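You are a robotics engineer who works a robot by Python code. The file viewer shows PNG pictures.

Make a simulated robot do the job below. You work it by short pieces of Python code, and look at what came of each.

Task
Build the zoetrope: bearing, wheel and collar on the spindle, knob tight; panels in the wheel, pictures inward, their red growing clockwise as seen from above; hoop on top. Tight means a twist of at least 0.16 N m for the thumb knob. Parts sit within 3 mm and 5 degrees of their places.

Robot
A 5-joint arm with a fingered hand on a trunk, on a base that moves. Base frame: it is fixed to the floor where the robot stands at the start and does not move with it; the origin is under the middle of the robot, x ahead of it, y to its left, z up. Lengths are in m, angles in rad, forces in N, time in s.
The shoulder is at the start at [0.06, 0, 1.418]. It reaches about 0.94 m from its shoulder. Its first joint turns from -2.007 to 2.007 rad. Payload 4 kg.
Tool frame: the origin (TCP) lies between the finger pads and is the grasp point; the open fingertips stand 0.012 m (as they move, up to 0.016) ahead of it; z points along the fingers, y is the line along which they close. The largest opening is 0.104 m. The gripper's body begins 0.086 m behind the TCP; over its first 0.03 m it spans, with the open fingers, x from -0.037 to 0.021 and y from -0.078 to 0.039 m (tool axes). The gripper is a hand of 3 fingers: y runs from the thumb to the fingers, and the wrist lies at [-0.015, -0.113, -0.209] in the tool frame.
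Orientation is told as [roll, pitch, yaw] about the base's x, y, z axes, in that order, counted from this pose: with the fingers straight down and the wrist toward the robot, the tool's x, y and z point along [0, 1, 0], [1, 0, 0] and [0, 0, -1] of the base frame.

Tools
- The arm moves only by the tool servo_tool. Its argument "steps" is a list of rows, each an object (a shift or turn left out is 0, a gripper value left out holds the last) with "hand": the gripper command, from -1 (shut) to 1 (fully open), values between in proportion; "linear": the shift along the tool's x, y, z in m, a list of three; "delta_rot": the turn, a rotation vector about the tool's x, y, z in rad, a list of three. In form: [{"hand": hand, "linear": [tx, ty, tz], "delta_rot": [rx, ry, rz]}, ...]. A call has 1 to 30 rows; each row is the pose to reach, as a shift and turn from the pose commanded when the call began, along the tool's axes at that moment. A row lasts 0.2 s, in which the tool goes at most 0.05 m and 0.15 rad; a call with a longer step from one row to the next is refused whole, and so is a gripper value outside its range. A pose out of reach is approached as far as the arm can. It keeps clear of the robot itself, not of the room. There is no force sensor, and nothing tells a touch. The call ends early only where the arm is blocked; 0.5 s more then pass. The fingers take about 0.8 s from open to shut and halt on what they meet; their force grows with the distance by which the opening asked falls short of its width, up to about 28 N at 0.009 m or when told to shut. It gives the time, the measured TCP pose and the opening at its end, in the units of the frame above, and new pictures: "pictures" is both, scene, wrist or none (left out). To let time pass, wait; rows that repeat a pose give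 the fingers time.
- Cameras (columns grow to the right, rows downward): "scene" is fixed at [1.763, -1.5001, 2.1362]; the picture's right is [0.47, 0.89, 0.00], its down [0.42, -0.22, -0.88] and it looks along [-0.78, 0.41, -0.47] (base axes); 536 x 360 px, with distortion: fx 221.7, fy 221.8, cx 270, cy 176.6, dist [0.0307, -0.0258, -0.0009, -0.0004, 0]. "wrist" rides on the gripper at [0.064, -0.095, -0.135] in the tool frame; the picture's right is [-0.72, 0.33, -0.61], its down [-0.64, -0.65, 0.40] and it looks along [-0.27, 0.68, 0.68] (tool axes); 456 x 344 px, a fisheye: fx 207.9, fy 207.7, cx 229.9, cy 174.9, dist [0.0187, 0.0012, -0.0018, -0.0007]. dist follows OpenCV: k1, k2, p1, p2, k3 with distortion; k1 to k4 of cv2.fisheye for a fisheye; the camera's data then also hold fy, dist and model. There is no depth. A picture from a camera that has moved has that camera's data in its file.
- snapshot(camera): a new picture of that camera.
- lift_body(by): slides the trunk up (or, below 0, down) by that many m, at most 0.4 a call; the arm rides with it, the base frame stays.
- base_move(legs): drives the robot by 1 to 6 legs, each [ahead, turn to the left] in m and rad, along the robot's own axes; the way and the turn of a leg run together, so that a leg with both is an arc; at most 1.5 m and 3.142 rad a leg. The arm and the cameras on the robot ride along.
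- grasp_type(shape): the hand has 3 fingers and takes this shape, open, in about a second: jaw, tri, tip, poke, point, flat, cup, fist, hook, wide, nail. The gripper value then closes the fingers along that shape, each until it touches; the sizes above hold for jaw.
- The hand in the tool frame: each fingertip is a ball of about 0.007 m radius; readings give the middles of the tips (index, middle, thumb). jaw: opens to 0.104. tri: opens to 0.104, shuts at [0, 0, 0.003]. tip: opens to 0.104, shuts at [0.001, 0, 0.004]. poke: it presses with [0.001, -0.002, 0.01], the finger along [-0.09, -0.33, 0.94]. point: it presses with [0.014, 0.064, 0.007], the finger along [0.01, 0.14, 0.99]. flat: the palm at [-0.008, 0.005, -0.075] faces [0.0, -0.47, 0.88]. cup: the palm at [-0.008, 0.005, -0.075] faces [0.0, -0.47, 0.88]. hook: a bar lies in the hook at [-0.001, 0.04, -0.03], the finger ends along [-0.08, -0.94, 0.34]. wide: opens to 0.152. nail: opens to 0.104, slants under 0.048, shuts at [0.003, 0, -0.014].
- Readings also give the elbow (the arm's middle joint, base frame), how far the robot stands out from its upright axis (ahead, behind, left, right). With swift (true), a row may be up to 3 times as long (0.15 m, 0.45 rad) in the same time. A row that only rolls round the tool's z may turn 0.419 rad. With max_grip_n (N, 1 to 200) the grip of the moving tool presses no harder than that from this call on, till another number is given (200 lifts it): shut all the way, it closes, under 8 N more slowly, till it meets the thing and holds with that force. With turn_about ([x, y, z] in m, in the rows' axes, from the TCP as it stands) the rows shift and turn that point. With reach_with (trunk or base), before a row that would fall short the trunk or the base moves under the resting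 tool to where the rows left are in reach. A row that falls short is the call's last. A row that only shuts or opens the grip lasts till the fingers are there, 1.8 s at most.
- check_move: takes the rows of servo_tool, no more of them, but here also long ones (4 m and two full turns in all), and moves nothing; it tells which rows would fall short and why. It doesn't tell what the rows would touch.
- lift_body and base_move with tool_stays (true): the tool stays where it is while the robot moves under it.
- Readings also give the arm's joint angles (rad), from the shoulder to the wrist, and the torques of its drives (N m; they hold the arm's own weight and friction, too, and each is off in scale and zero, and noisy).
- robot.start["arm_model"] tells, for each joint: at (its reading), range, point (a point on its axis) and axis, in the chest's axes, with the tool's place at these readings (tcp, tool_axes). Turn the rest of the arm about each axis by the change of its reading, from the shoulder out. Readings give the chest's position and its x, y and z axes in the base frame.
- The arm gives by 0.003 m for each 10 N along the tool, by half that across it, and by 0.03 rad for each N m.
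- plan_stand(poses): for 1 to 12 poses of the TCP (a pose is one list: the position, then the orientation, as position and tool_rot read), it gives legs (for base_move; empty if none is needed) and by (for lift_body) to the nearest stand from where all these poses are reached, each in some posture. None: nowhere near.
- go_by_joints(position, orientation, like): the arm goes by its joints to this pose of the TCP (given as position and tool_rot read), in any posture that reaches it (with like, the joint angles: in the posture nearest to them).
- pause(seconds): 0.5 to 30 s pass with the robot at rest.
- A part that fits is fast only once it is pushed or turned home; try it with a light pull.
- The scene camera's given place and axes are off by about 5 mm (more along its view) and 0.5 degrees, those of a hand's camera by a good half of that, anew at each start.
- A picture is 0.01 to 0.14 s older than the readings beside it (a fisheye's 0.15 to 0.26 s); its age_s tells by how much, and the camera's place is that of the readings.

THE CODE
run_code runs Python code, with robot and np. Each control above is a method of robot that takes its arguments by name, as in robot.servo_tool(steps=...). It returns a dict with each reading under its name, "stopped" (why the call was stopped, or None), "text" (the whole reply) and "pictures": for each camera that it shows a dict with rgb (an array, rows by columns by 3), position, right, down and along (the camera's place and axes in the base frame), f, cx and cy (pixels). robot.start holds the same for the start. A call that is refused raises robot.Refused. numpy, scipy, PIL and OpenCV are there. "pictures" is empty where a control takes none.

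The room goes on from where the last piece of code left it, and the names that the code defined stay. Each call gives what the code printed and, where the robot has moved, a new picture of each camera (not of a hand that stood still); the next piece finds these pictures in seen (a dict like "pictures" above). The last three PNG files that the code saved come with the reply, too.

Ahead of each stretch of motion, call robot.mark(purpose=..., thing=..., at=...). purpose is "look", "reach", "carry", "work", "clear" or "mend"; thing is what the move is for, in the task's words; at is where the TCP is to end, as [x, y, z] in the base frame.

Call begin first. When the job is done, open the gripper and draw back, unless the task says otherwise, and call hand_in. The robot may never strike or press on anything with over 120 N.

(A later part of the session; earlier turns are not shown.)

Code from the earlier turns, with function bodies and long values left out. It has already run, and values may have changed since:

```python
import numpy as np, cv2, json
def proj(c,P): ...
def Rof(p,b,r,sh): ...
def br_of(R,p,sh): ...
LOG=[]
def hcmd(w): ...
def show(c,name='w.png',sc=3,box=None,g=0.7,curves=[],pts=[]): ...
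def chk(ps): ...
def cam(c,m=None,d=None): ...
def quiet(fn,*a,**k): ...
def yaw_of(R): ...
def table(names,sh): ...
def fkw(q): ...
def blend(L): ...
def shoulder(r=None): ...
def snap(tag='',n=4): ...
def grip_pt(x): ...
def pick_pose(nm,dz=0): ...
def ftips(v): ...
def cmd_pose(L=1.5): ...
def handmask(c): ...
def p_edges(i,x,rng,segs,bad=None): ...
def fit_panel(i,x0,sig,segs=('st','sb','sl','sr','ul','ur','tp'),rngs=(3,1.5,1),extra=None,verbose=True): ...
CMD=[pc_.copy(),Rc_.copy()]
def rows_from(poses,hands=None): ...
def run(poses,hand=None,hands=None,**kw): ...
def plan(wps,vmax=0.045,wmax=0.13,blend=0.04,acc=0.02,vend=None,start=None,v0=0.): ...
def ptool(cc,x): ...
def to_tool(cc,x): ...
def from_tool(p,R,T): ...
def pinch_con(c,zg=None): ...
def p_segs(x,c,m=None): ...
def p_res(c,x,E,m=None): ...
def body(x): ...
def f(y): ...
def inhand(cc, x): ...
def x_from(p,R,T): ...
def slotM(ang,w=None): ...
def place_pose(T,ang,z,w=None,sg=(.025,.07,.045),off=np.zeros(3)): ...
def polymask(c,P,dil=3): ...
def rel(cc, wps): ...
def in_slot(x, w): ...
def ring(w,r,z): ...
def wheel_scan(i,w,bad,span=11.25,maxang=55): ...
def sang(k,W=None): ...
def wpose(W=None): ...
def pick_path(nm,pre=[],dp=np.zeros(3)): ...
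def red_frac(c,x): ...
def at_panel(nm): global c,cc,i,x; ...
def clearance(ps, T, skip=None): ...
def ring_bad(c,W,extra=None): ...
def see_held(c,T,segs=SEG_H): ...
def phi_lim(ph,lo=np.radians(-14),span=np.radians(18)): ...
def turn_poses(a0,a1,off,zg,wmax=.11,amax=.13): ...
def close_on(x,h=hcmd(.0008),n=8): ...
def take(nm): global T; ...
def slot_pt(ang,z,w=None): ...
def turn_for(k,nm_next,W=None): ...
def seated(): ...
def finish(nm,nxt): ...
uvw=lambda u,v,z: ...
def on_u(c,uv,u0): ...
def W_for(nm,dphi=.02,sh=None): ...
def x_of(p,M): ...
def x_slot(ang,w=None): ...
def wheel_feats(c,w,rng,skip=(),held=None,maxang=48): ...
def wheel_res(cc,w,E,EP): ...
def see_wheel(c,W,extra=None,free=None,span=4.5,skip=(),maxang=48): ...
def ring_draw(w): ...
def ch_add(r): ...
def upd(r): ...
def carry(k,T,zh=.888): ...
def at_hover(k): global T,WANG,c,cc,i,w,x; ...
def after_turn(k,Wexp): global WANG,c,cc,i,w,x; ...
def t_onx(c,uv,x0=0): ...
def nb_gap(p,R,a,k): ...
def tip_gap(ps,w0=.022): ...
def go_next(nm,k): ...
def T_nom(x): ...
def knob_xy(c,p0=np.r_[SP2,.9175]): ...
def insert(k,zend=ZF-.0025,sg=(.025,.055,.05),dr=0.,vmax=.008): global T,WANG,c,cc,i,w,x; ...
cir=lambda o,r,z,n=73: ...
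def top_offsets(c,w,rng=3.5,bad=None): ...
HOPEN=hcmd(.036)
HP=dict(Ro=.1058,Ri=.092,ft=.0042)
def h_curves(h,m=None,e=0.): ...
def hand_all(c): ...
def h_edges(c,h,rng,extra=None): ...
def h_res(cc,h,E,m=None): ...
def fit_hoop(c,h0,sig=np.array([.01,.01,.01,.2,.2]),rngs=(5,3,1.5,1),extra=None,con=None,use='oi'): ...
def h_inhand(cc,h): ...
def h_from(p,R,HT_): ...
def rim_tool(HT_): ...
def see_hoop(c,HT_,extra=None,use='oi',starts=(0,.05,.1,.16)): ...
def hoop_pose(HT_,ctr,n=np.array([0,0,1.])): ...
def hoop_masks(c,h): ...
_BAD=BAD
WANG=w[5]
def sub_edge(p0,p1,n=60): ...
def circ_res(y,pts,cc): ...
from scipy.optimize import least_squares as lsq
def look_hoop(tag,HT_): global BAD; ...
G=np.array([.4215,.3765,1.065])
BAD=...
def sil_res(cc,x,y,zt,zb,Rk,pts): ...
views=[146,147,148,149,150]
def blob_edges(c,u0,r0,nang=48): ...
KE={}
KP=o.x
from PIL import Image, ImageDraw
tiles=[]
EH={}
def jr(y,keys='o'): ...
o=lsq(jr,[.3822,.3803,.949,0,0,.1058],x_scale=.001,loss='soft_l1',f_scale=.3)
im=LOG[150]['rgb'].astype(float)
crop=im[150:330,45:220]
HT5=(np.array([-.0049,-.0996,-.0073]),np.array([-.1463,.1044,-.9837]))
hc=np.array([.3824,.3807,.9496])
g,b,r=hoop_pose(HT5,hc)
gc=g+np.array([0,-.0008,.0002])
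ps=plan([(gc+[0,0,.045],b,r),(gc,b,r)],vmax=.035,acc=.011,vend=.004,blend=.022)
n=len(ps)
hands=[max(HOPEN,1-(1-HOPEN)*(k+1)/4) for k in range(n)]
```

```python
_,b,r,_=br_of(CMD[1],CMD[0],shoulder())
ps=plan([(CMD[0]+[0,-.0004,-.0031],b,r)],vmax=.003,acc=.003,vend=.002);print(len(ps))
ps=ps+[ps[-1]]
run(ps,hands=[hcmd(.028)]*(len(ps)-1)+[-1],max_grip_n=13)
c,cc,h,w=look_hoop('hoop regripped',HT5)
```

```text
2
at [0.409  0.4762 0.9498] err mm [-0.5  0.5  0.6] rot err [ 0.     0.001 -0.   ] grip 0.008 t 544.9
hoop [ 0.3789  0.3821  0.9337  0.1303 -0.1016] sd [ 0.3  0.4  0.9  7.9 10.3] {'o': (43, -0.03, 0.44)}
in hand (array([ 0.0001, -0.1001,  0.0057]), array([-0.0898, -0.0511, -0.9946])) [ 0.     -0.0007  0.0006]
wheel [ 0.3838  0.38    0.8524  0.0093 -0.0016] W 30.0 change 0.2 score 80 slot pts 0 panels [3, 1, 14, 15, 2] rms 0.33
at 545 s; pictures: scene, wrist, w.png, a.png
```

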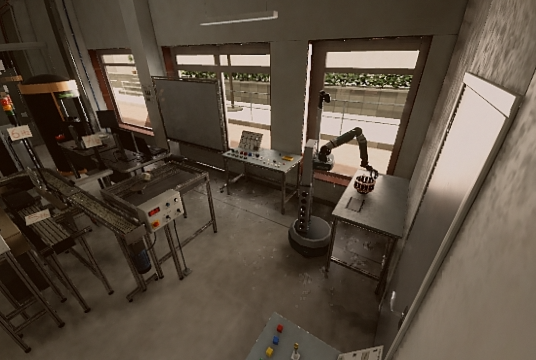

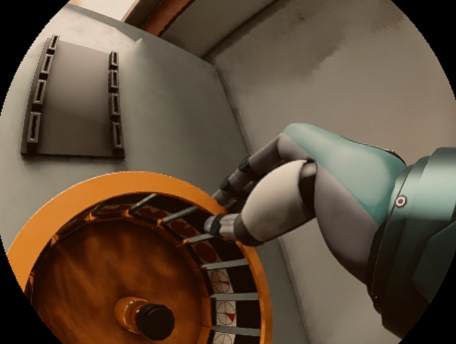

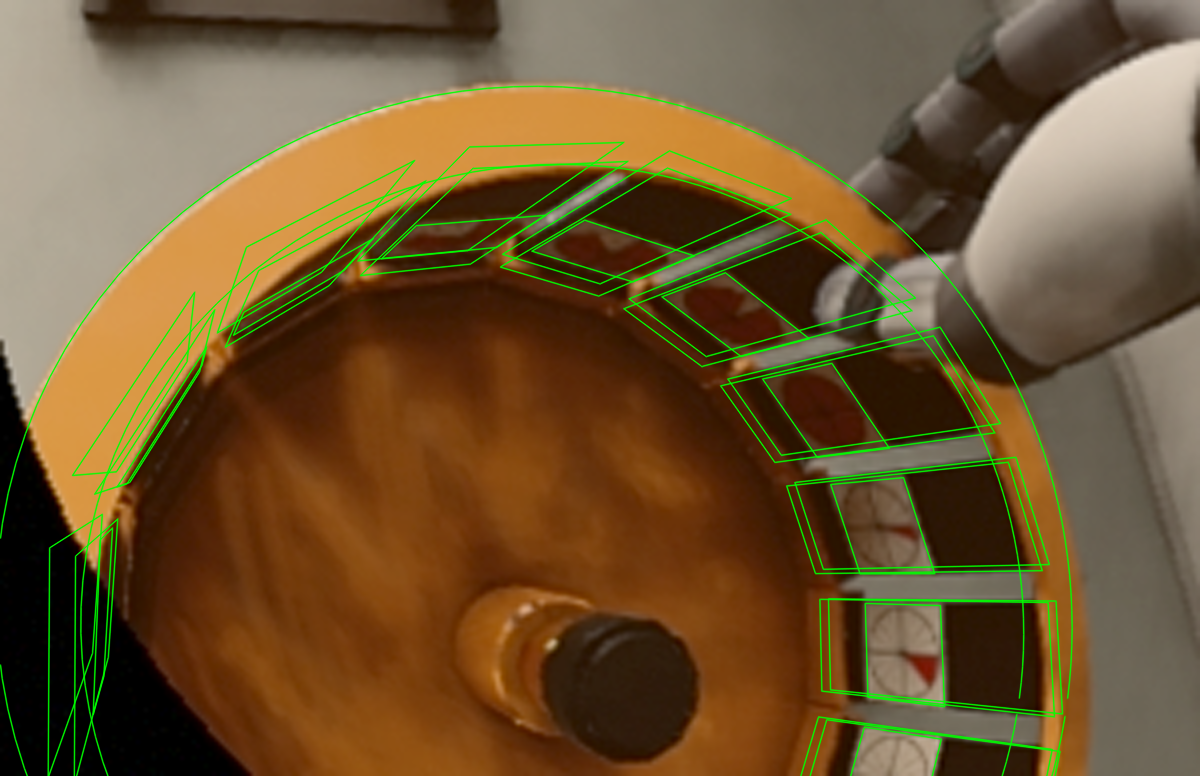

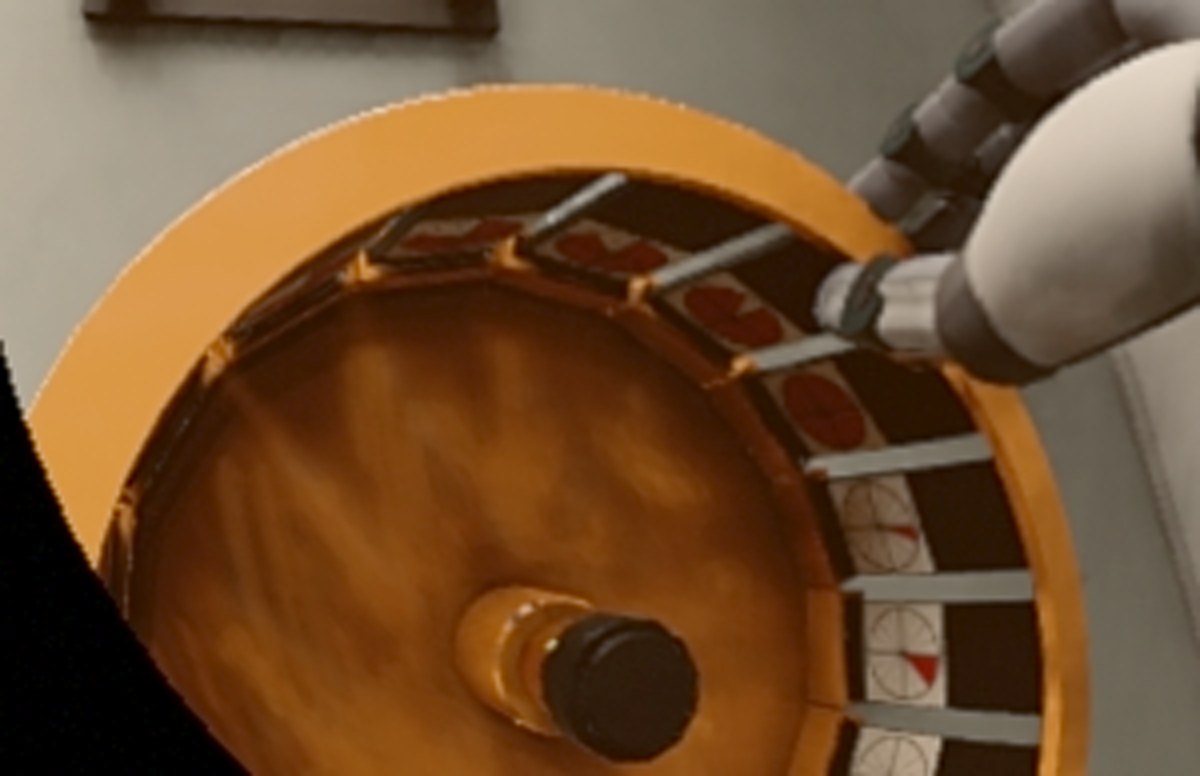

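```python
def knob_xy(c):
    ci=cam(c);u0=np.array(proj(ci,np.array([[.385,.3807,.909]]))).reshape(2);r0=208*.0155/np.linalg.norm(ci['position']-[.384,.381,.912])*1.08
    e=blob_edges(c,u0,r0);e=e[abs(sil_res(ci,*KP,e))<2.5]
    oo=lsq(lambda y:sil_res(ci,y[0],y[1],*KP[2:],e),KP[:2],x_scale=.001,loss='soft_l1',f_scale=.3,diff_step=1e-5);return oo.x
def best_hoop(c,h0):
    cc=cam(c);best=None
    for d in [(0,0),(.002,0),(-.002,0),(0,.002),(0,-.002),(.004,0)]:
        try: hh,E=quiet(fit_hoop,c,np.array(h0)+[*d,0,0,0],use='o',rngs=(3,2,1.2),sig=np.array([.01,.01,.003,.05,.05]))
        except Exception: continue
        sc=sum(np.exp(-(v/.3)**2/2).sum() for v in h_res(cc,hh,E).values())
        if best is None or sc>best[0]: best=(sc,hh)
    return best[1],best[0]
def look2(tag,h0=None,HT_=None,c=None):
    global BAD
    c=c or snap(tag);cc=cam(c)
    h,sc=best_hoop(c,h0 if h0 is not None else h_from(cc['p'],cc['R'],HT_));k=knob_xy(c)
    print('hoop',np.round(h,4),'score',round(sc),'knob',np.round(k,4),'offset mm',np.round((h[:2]-k)*1e3,1));print('in hand',h_inhand(cc,h),rim_tool(h_inhand(cc,h)))
    BAD=_BAD|hoop_masks(c,h)
    try: w=see_wheel(c,WANG,span=4.5)
    finally: BAD=_BAD
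    show(cc,'w.png',sc=4,box=(0,150,300,344),curves=list(h_curves(h).values())+ring_draw(w))
    return c,cc,h,w
for i in (149,150,151): look2('',h0=[.3823,.3805,.949,0,0],c=LOG[i])
c,cc,h,w=look2('',h0=[.3823,.3805,.949,0,0],c=c)
```

```text
hoop [ 0.3824  0.3807  0.9496 -0.011   0.0065] score 56 knob [0.3856 0.3806] offset mm [-3.2  0.1]
in hand (array([-0.0053, -0.1001, -0.009 ]), array([-0.1521,  0.1072, -0.9825])) [ 0.0001 -0.0012  0.0009]
wheel [0.3843 0.3808 0.8523 0.0052 0.0005] W 29.7 change -0.1 score 82 slot pts 0 panels [3, 1, 14, 15, 2] rms 0.25
hoop [ 0.3821  0.3802  0.9487 -0.0019  0.003 ] score 115 knob [0.385  0.3807] offset mm [-3.  -0.5]
in hand (array([ 0.0347, -0.02  ,  0.1163]), array([-0.0033,  0.0026, -1.    ])) [-0.0516  0.0296  0.1167]
wheel [0.3845 0.3804 0.8525 0.0026 0.0048] W 29.6 change -0.2 score 132 slot pts 0 panels [5, 3, 1, 16, 14, 15, 13, 4, 2] rms 0.27
hoop [ 0.3821  0.3799  0.9478 -0.012   0.0116] score 54 knob [0.3838 0.3803] offset mm [-1.6 -0.4]
in hand (array([-0.0049, -0.1001, -0.006 ]), array([-0.1522,  0.1194, -0.9811])) [ 0.0008 -0.0013  0.0052]
wheel [0.3833 0.3797 0.8512 0.0078 0.0101] W 30.0 change 0.2 score 82 slot pts 0 panels [3, 1, 14, 15, 2] rms 0.26
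hoop [ 0.3826  0.3805  0.9496 -0.0156  0.009 ] score 48 knob [0.385  0.3801] offset mm [-2.4  0.4]
in hand (array([-0.0063, -0.0988, -0.0094]), array([-0.1484,  0.1216, -0.9814])) [ 0.0003 -0.0002  0.0018]
wheel [ 0.3838  0.38    0.8524  0.0093 -0.0016] W 30.0 change 0.2 score 80 slot pts 0 panels [3, 1, 14, 15, 2] rms 0.33
at 545 s; pictures: w.png
```

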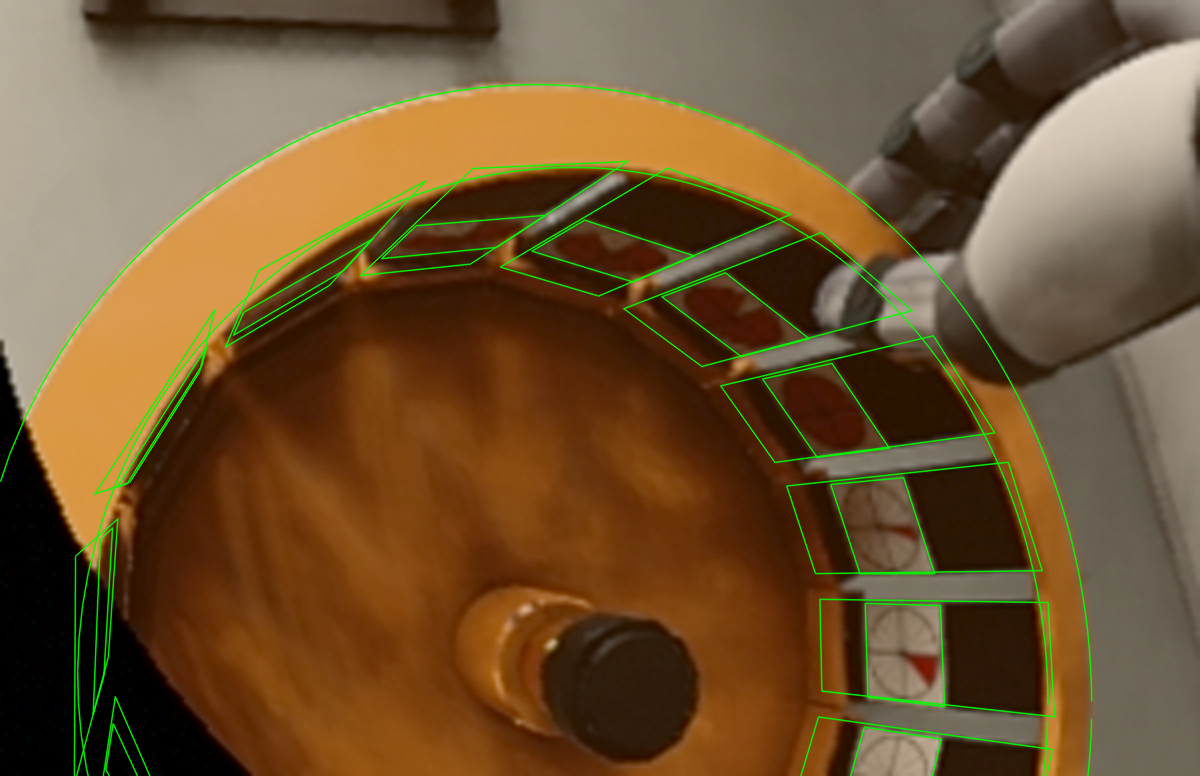

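```python
HT6=h_inhand(cc,h)
_,b,r,_=br_of(CMD[1],CMD[0],shoulder())
z0=CMD[0][2]
# keep the hand's yaw effect in mind: aim the hoop's centre, not the TCP
Rn=Rof(CMD[0]+[.003,0,.0028],b,r,shoulder());d=np.array([.0025,-.0001,0])-(Rn-CMD[1])@HT6[0];d[2]=0;print(d)
ps=plan([(CMD[0]+[0,0,.0028],b,r),(CMD[0]+d+[0,0,.0028],b,r)],vmax=.002,acc=.002,vend=.0015,blend=.001);print(len(ps))
run(ps)
c,cc,h,w=look2('hoop shifted',HT_=HT6)
show(cc,'a.png',sc=4,box=(0,150,300,344))
```

```text
[ 0.003  -0.0002  0.    ]
4
at [0.4117 0.475  0.9518] err mm [-0.8 -0.5 -0.2] rot err [-0.001 -0.001  0.002] grip 0.007 t 545.9
hoop [ 0.3856  0.3796  0.9503 -0.0024  0.0061] score 49 knob [0.385  0.3795] offset mm [0.6 0.1]
in hand (array([-0.0061, -0.0985, -0.0079]), array([-0.1518,  0.1078, -0.9825])) [0.0003 0.0003 0.0019]
wheel [ 0.3839  0.3796  0.8527 -0.004  -0.0025] W 29.6 change -0.2 score 84 slot pts 0 panels [3, 1, 14, 15, 2] rms 0.24
at 546 s; pictures: scene, wrist, w.png, a.png
```

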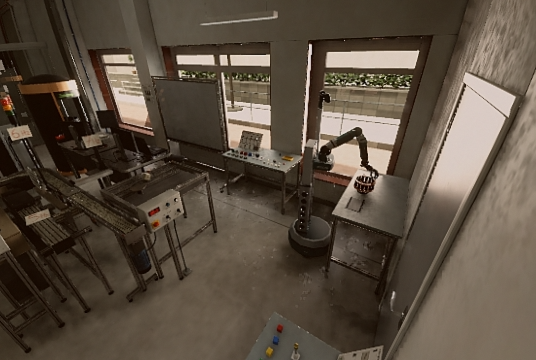

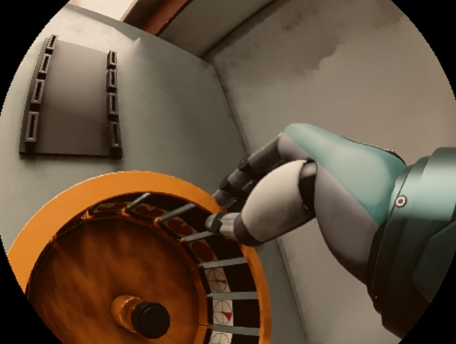

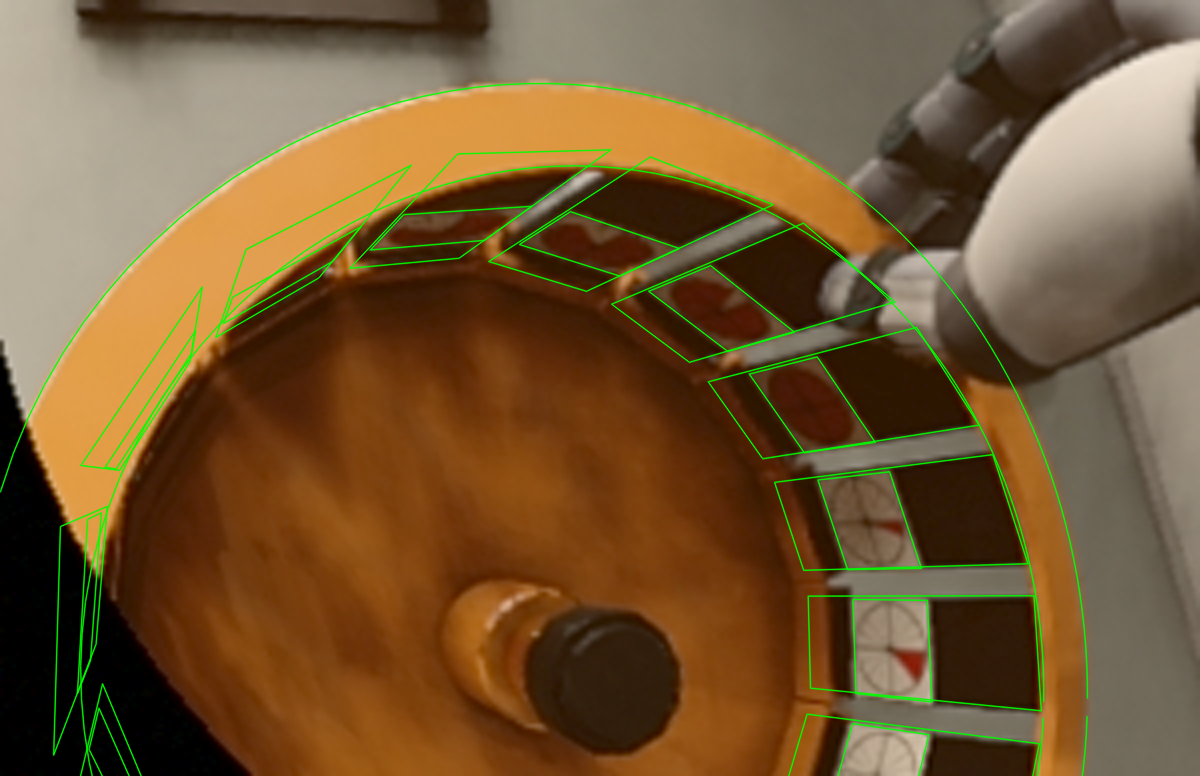

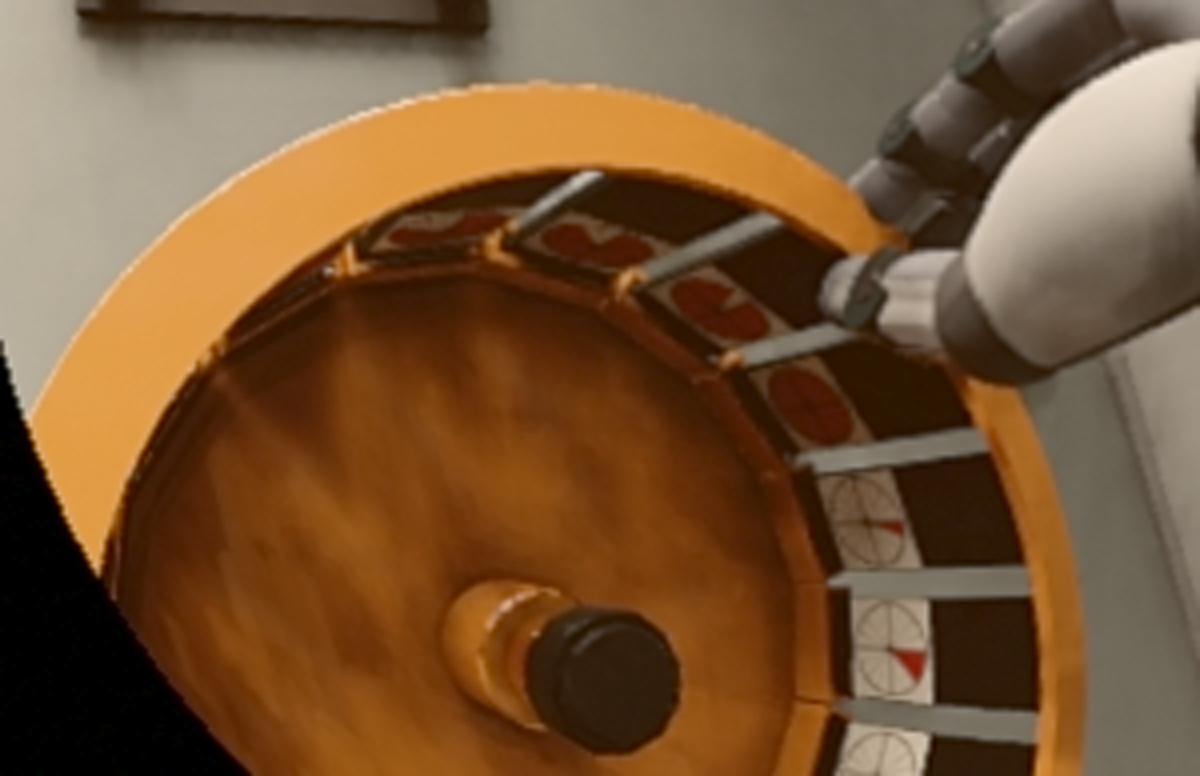

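```python
HT7=h_inhand(cc,h)
_,b,r,_=br_of(CMD[1],CMD[0],shoulder())
ps=plan([(CMD[0]+[-.0006,.0002,-.0027],b,r)],vmax=.002,acc=.002,vend=.001);print(len(ps))
run(ps)
robot.mark(purpose='clear',thing='hoop',at=[float(v) for v in G])
ps=[(CMD[0].copy(),CMD[1].copy())]*3
run(ps,hands=[hcmd(.014),hcmd(.025),HOPEN])
c,cc,h,w=look2('hoop released 2',h0=[.385,.380,.949,0,0])
show(cc,'a.png',sc=4,box=(0,150,300,344))
```

```text
3
at [0.412  0.4754 0.9489] err mm [ 0.1 -0.3 -0.4] rot err [-0.001 -0.001  0.001] grip 0.007 t 546.8
at [0.412  0.4755 0.9488] err mm [ 0.1 -0.2 -0.5] rot err [-0.001 -0.001  0.001] grip 0.0346 t 548.5
hoop [ 0.3858  0.38    0.9489 -0.0113  0.0045] score 57 knob [0.3853 0.38  ] offset mm [0.5 0. ]
in hand (array([-0.0065, -0.0985, -0.009 ]), array([-0.1486,  0.1151, -0.9822])) [0.0003 0.0002 0.0015]
wheel [ 0.3842  0.38    0.8527 -0.0038 -0.0033] W 29.6 change -0.2 score 86 slot pts 0 panels [3, 1, 14, 15, 2] rms 0.27
at 549 s; pictures: scene, wrist, w.png, a.png
```

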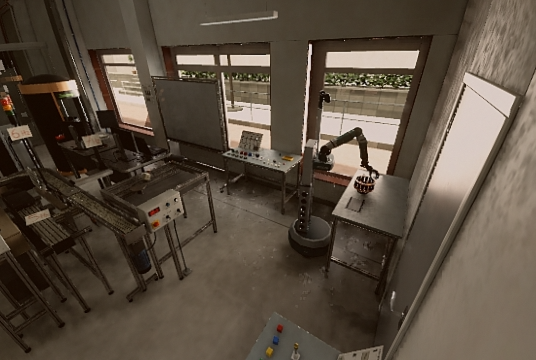

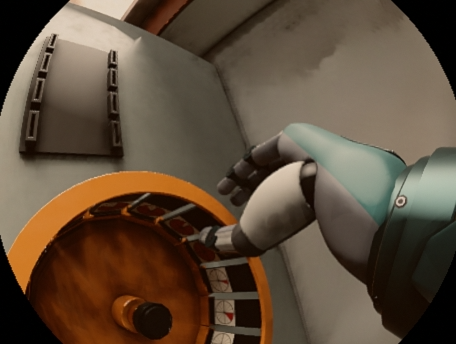

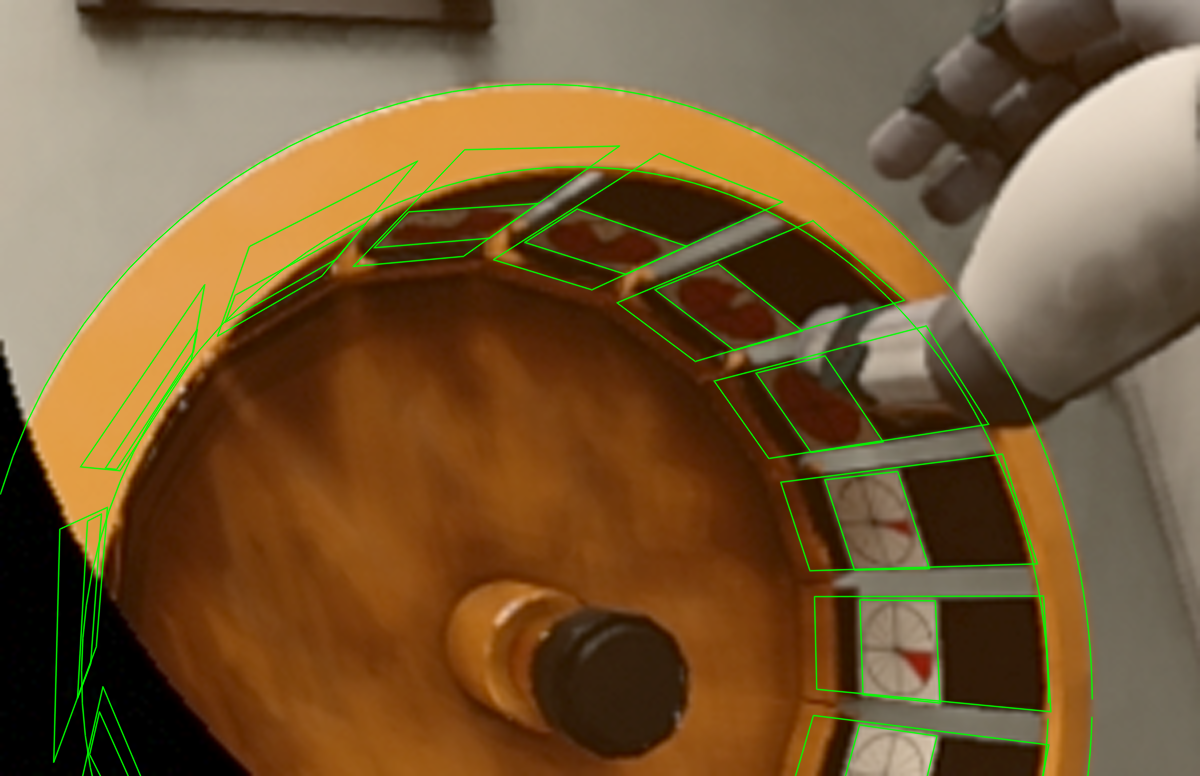

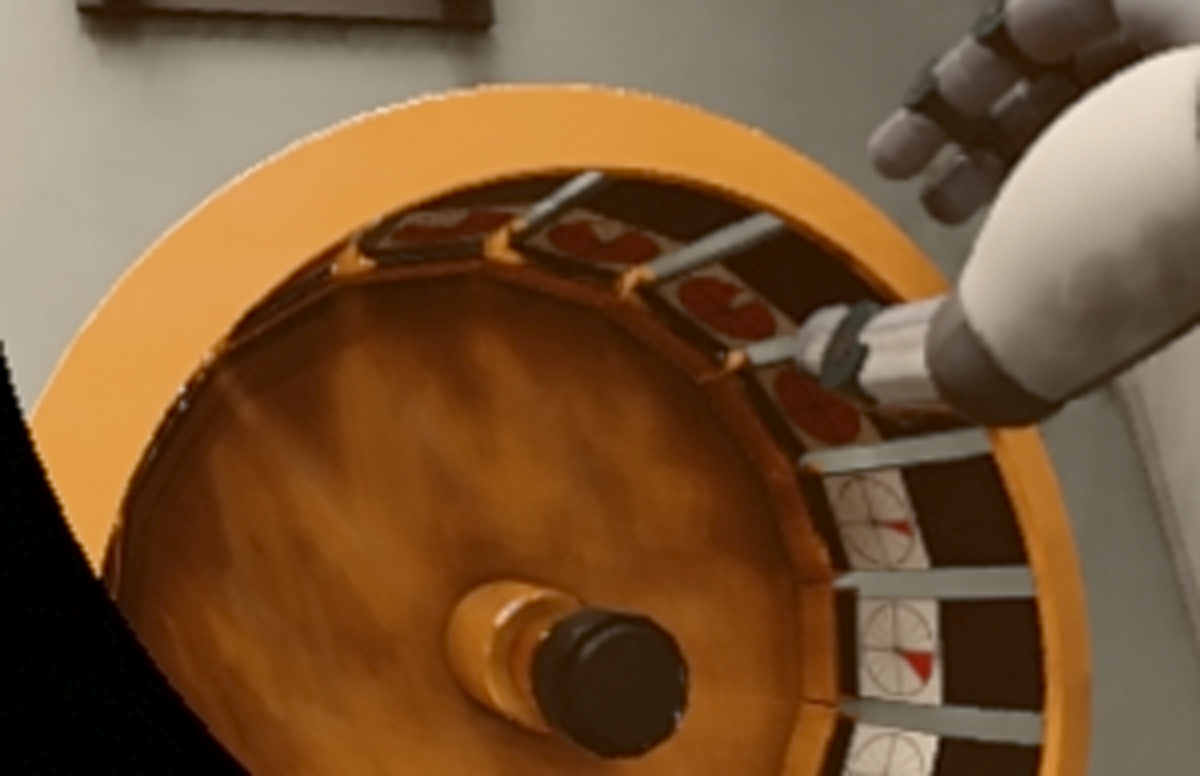

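```python
_,b,r,_=br_of(CMD[1],CMD[0],shoulder())
ps=plan([(CMD[0]+[0,0,.05],b,r),(G,0.,0.)],vmax=.035,acc=.012,blend=.025);print(len(ps))
hs=([HOPEN,HOPEN,-.1,.2,.5,.8]+[1.]*10)[:len(ps)]
run(ps,hands=hs,max_grip_n=200)
c=snap('final 2',n=6)
c,cc,h,w=look2('',h0=[.3855,.380,.949,0,0],c=c)
U=proj(cc,h_curves(h)['o']);bx=(max(0,int(U[:,0].min())-15),max(0,int(U[:,1].min())-15),min(456,int(U[:,0].max())+15),min(344,int(U[:,1].max())+15))
show(cc,'a.png',sc=6,box=bx)
show(cc,'w.png',sc=6,box=bx,curves=list(h_curves(h).values())+ring_draw(w))
sc_=robot.snapshot(camera='scene')['pictures']['scene']['rgb']
Image.fromarray((255*(sc_[145:225,325:405]/255.)**.7).astype(np.uint8)).resize((800,800),Image.BICUBIC).save('s.png')
```

```text
8
at [0.4209 0.3755 1.0644] err mm [-0.6 -1.  -0.6] rot err [ 0.003 -0.002  0.   ] grip 0.0945 t 550.7
hoop [ 0.3851  0.3796  0.9485 -0.003   0.0041] score 114 knob [0.3843 0.3803] offset mm [ 0.7 -0.8]
in hand (array([ 0.0318, -0.0182,  0.1159]), array([-0.0022,  0.008 , -1.    ])) [-0.0555  0.0296  0.1165]
wheel [ 0.3841  0.3799  0.8528 -0.0006 -0.0015] W 29.7 change -0.1 score 141 slot pts 0 panels [5, 3, 1, 16, 14, 15, 13, 4, 2] rms 0.23
at 554 s; pictures: scene, wrist, a.png, w.png, s.png
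```

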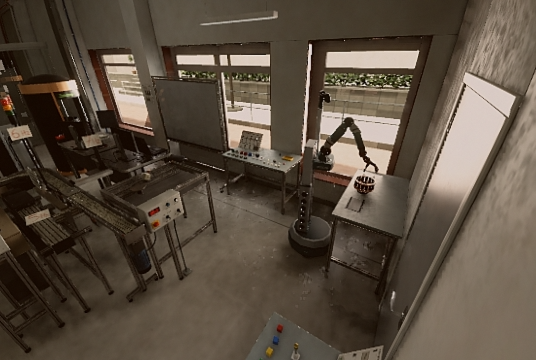

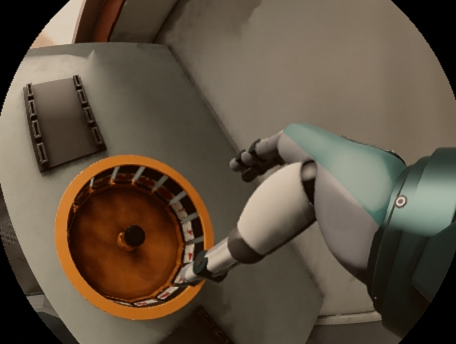

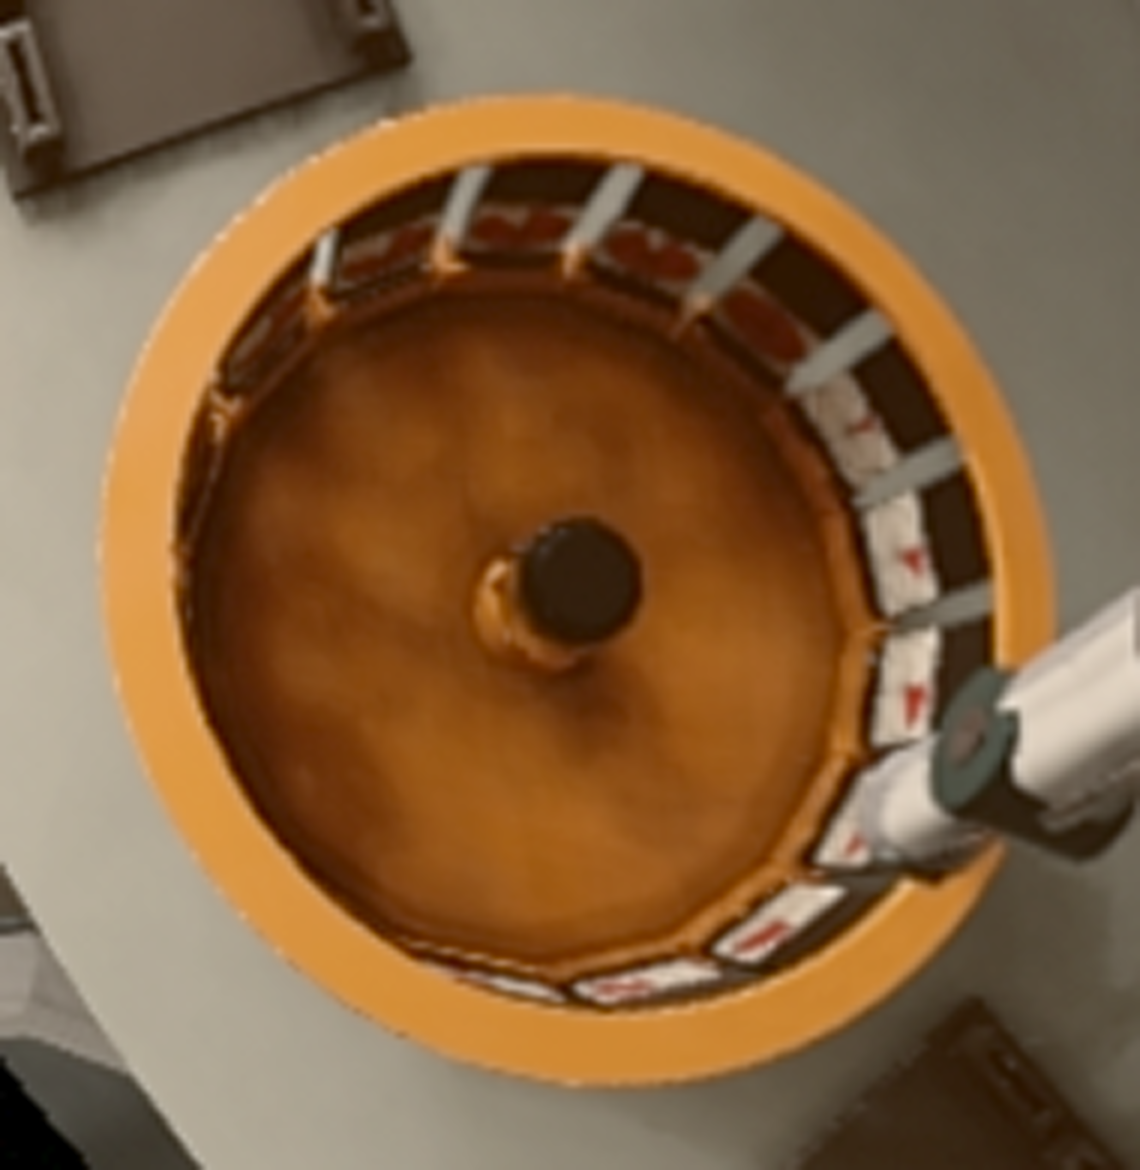

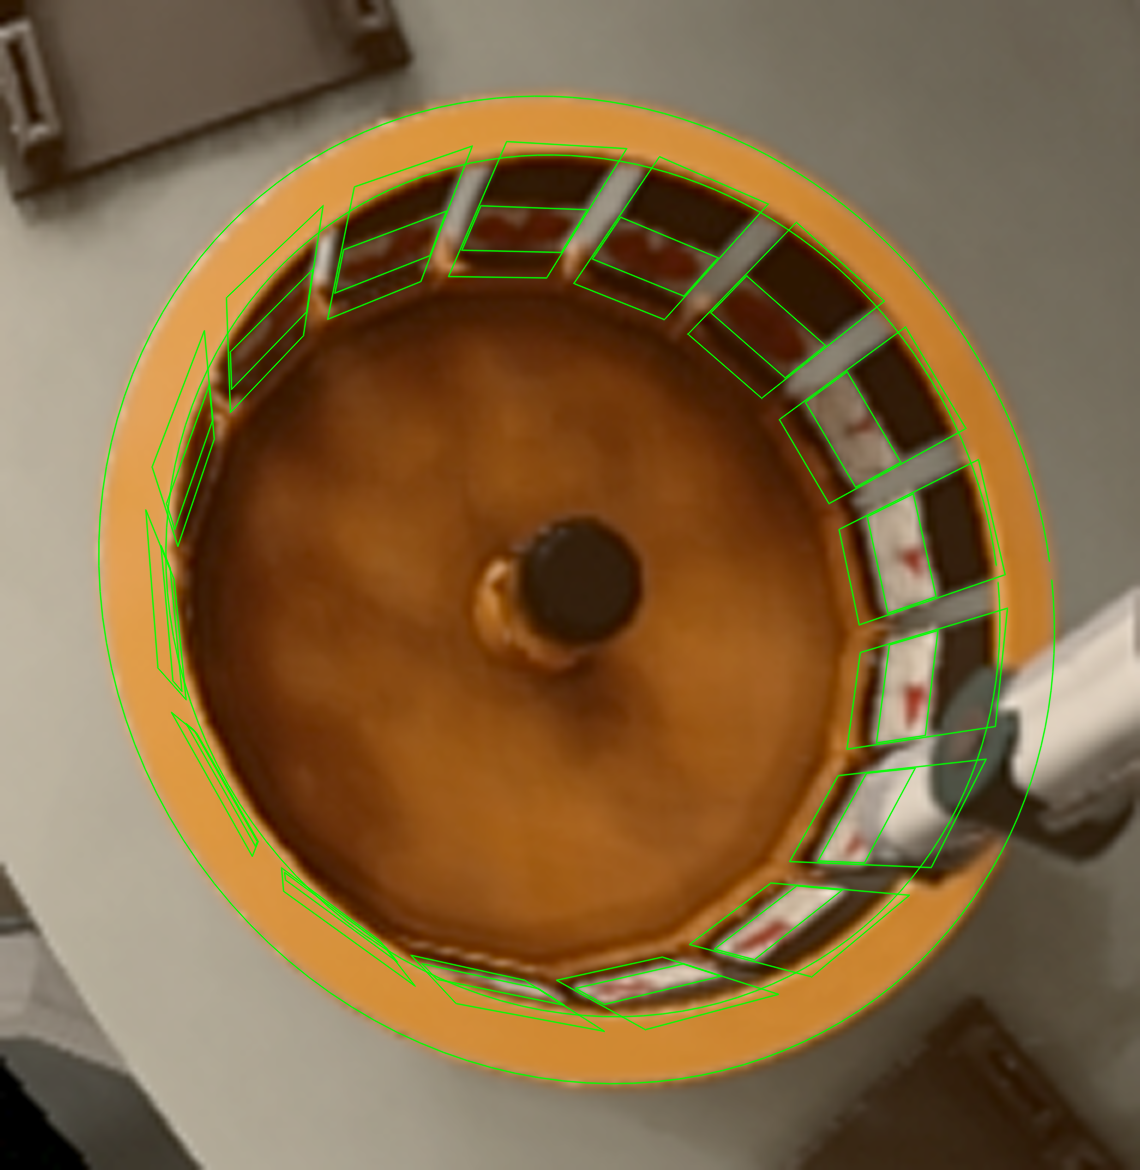

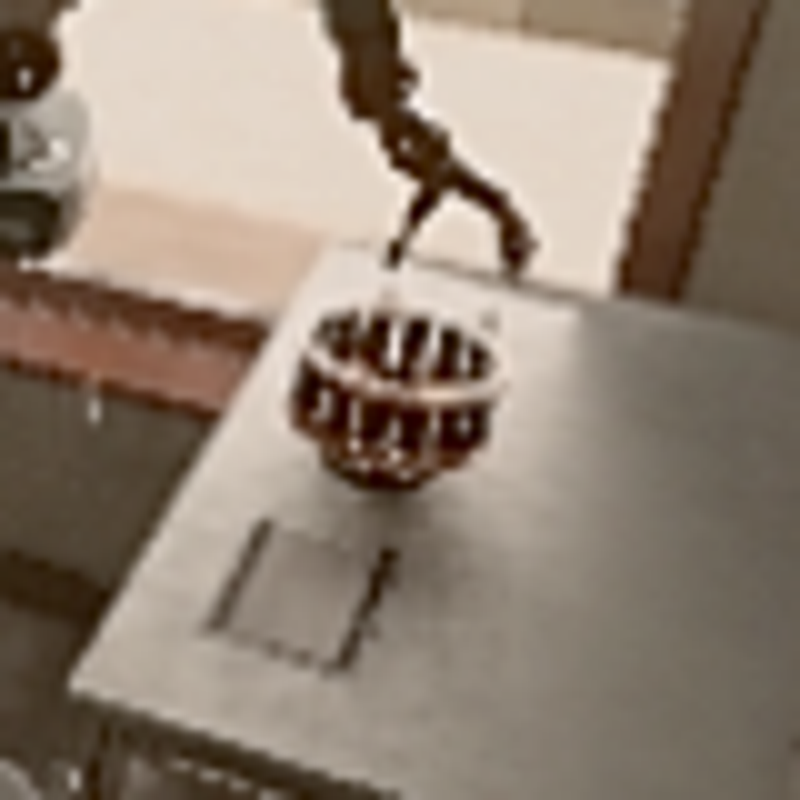

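Request:
hand_in()

```text
Handed in.
```

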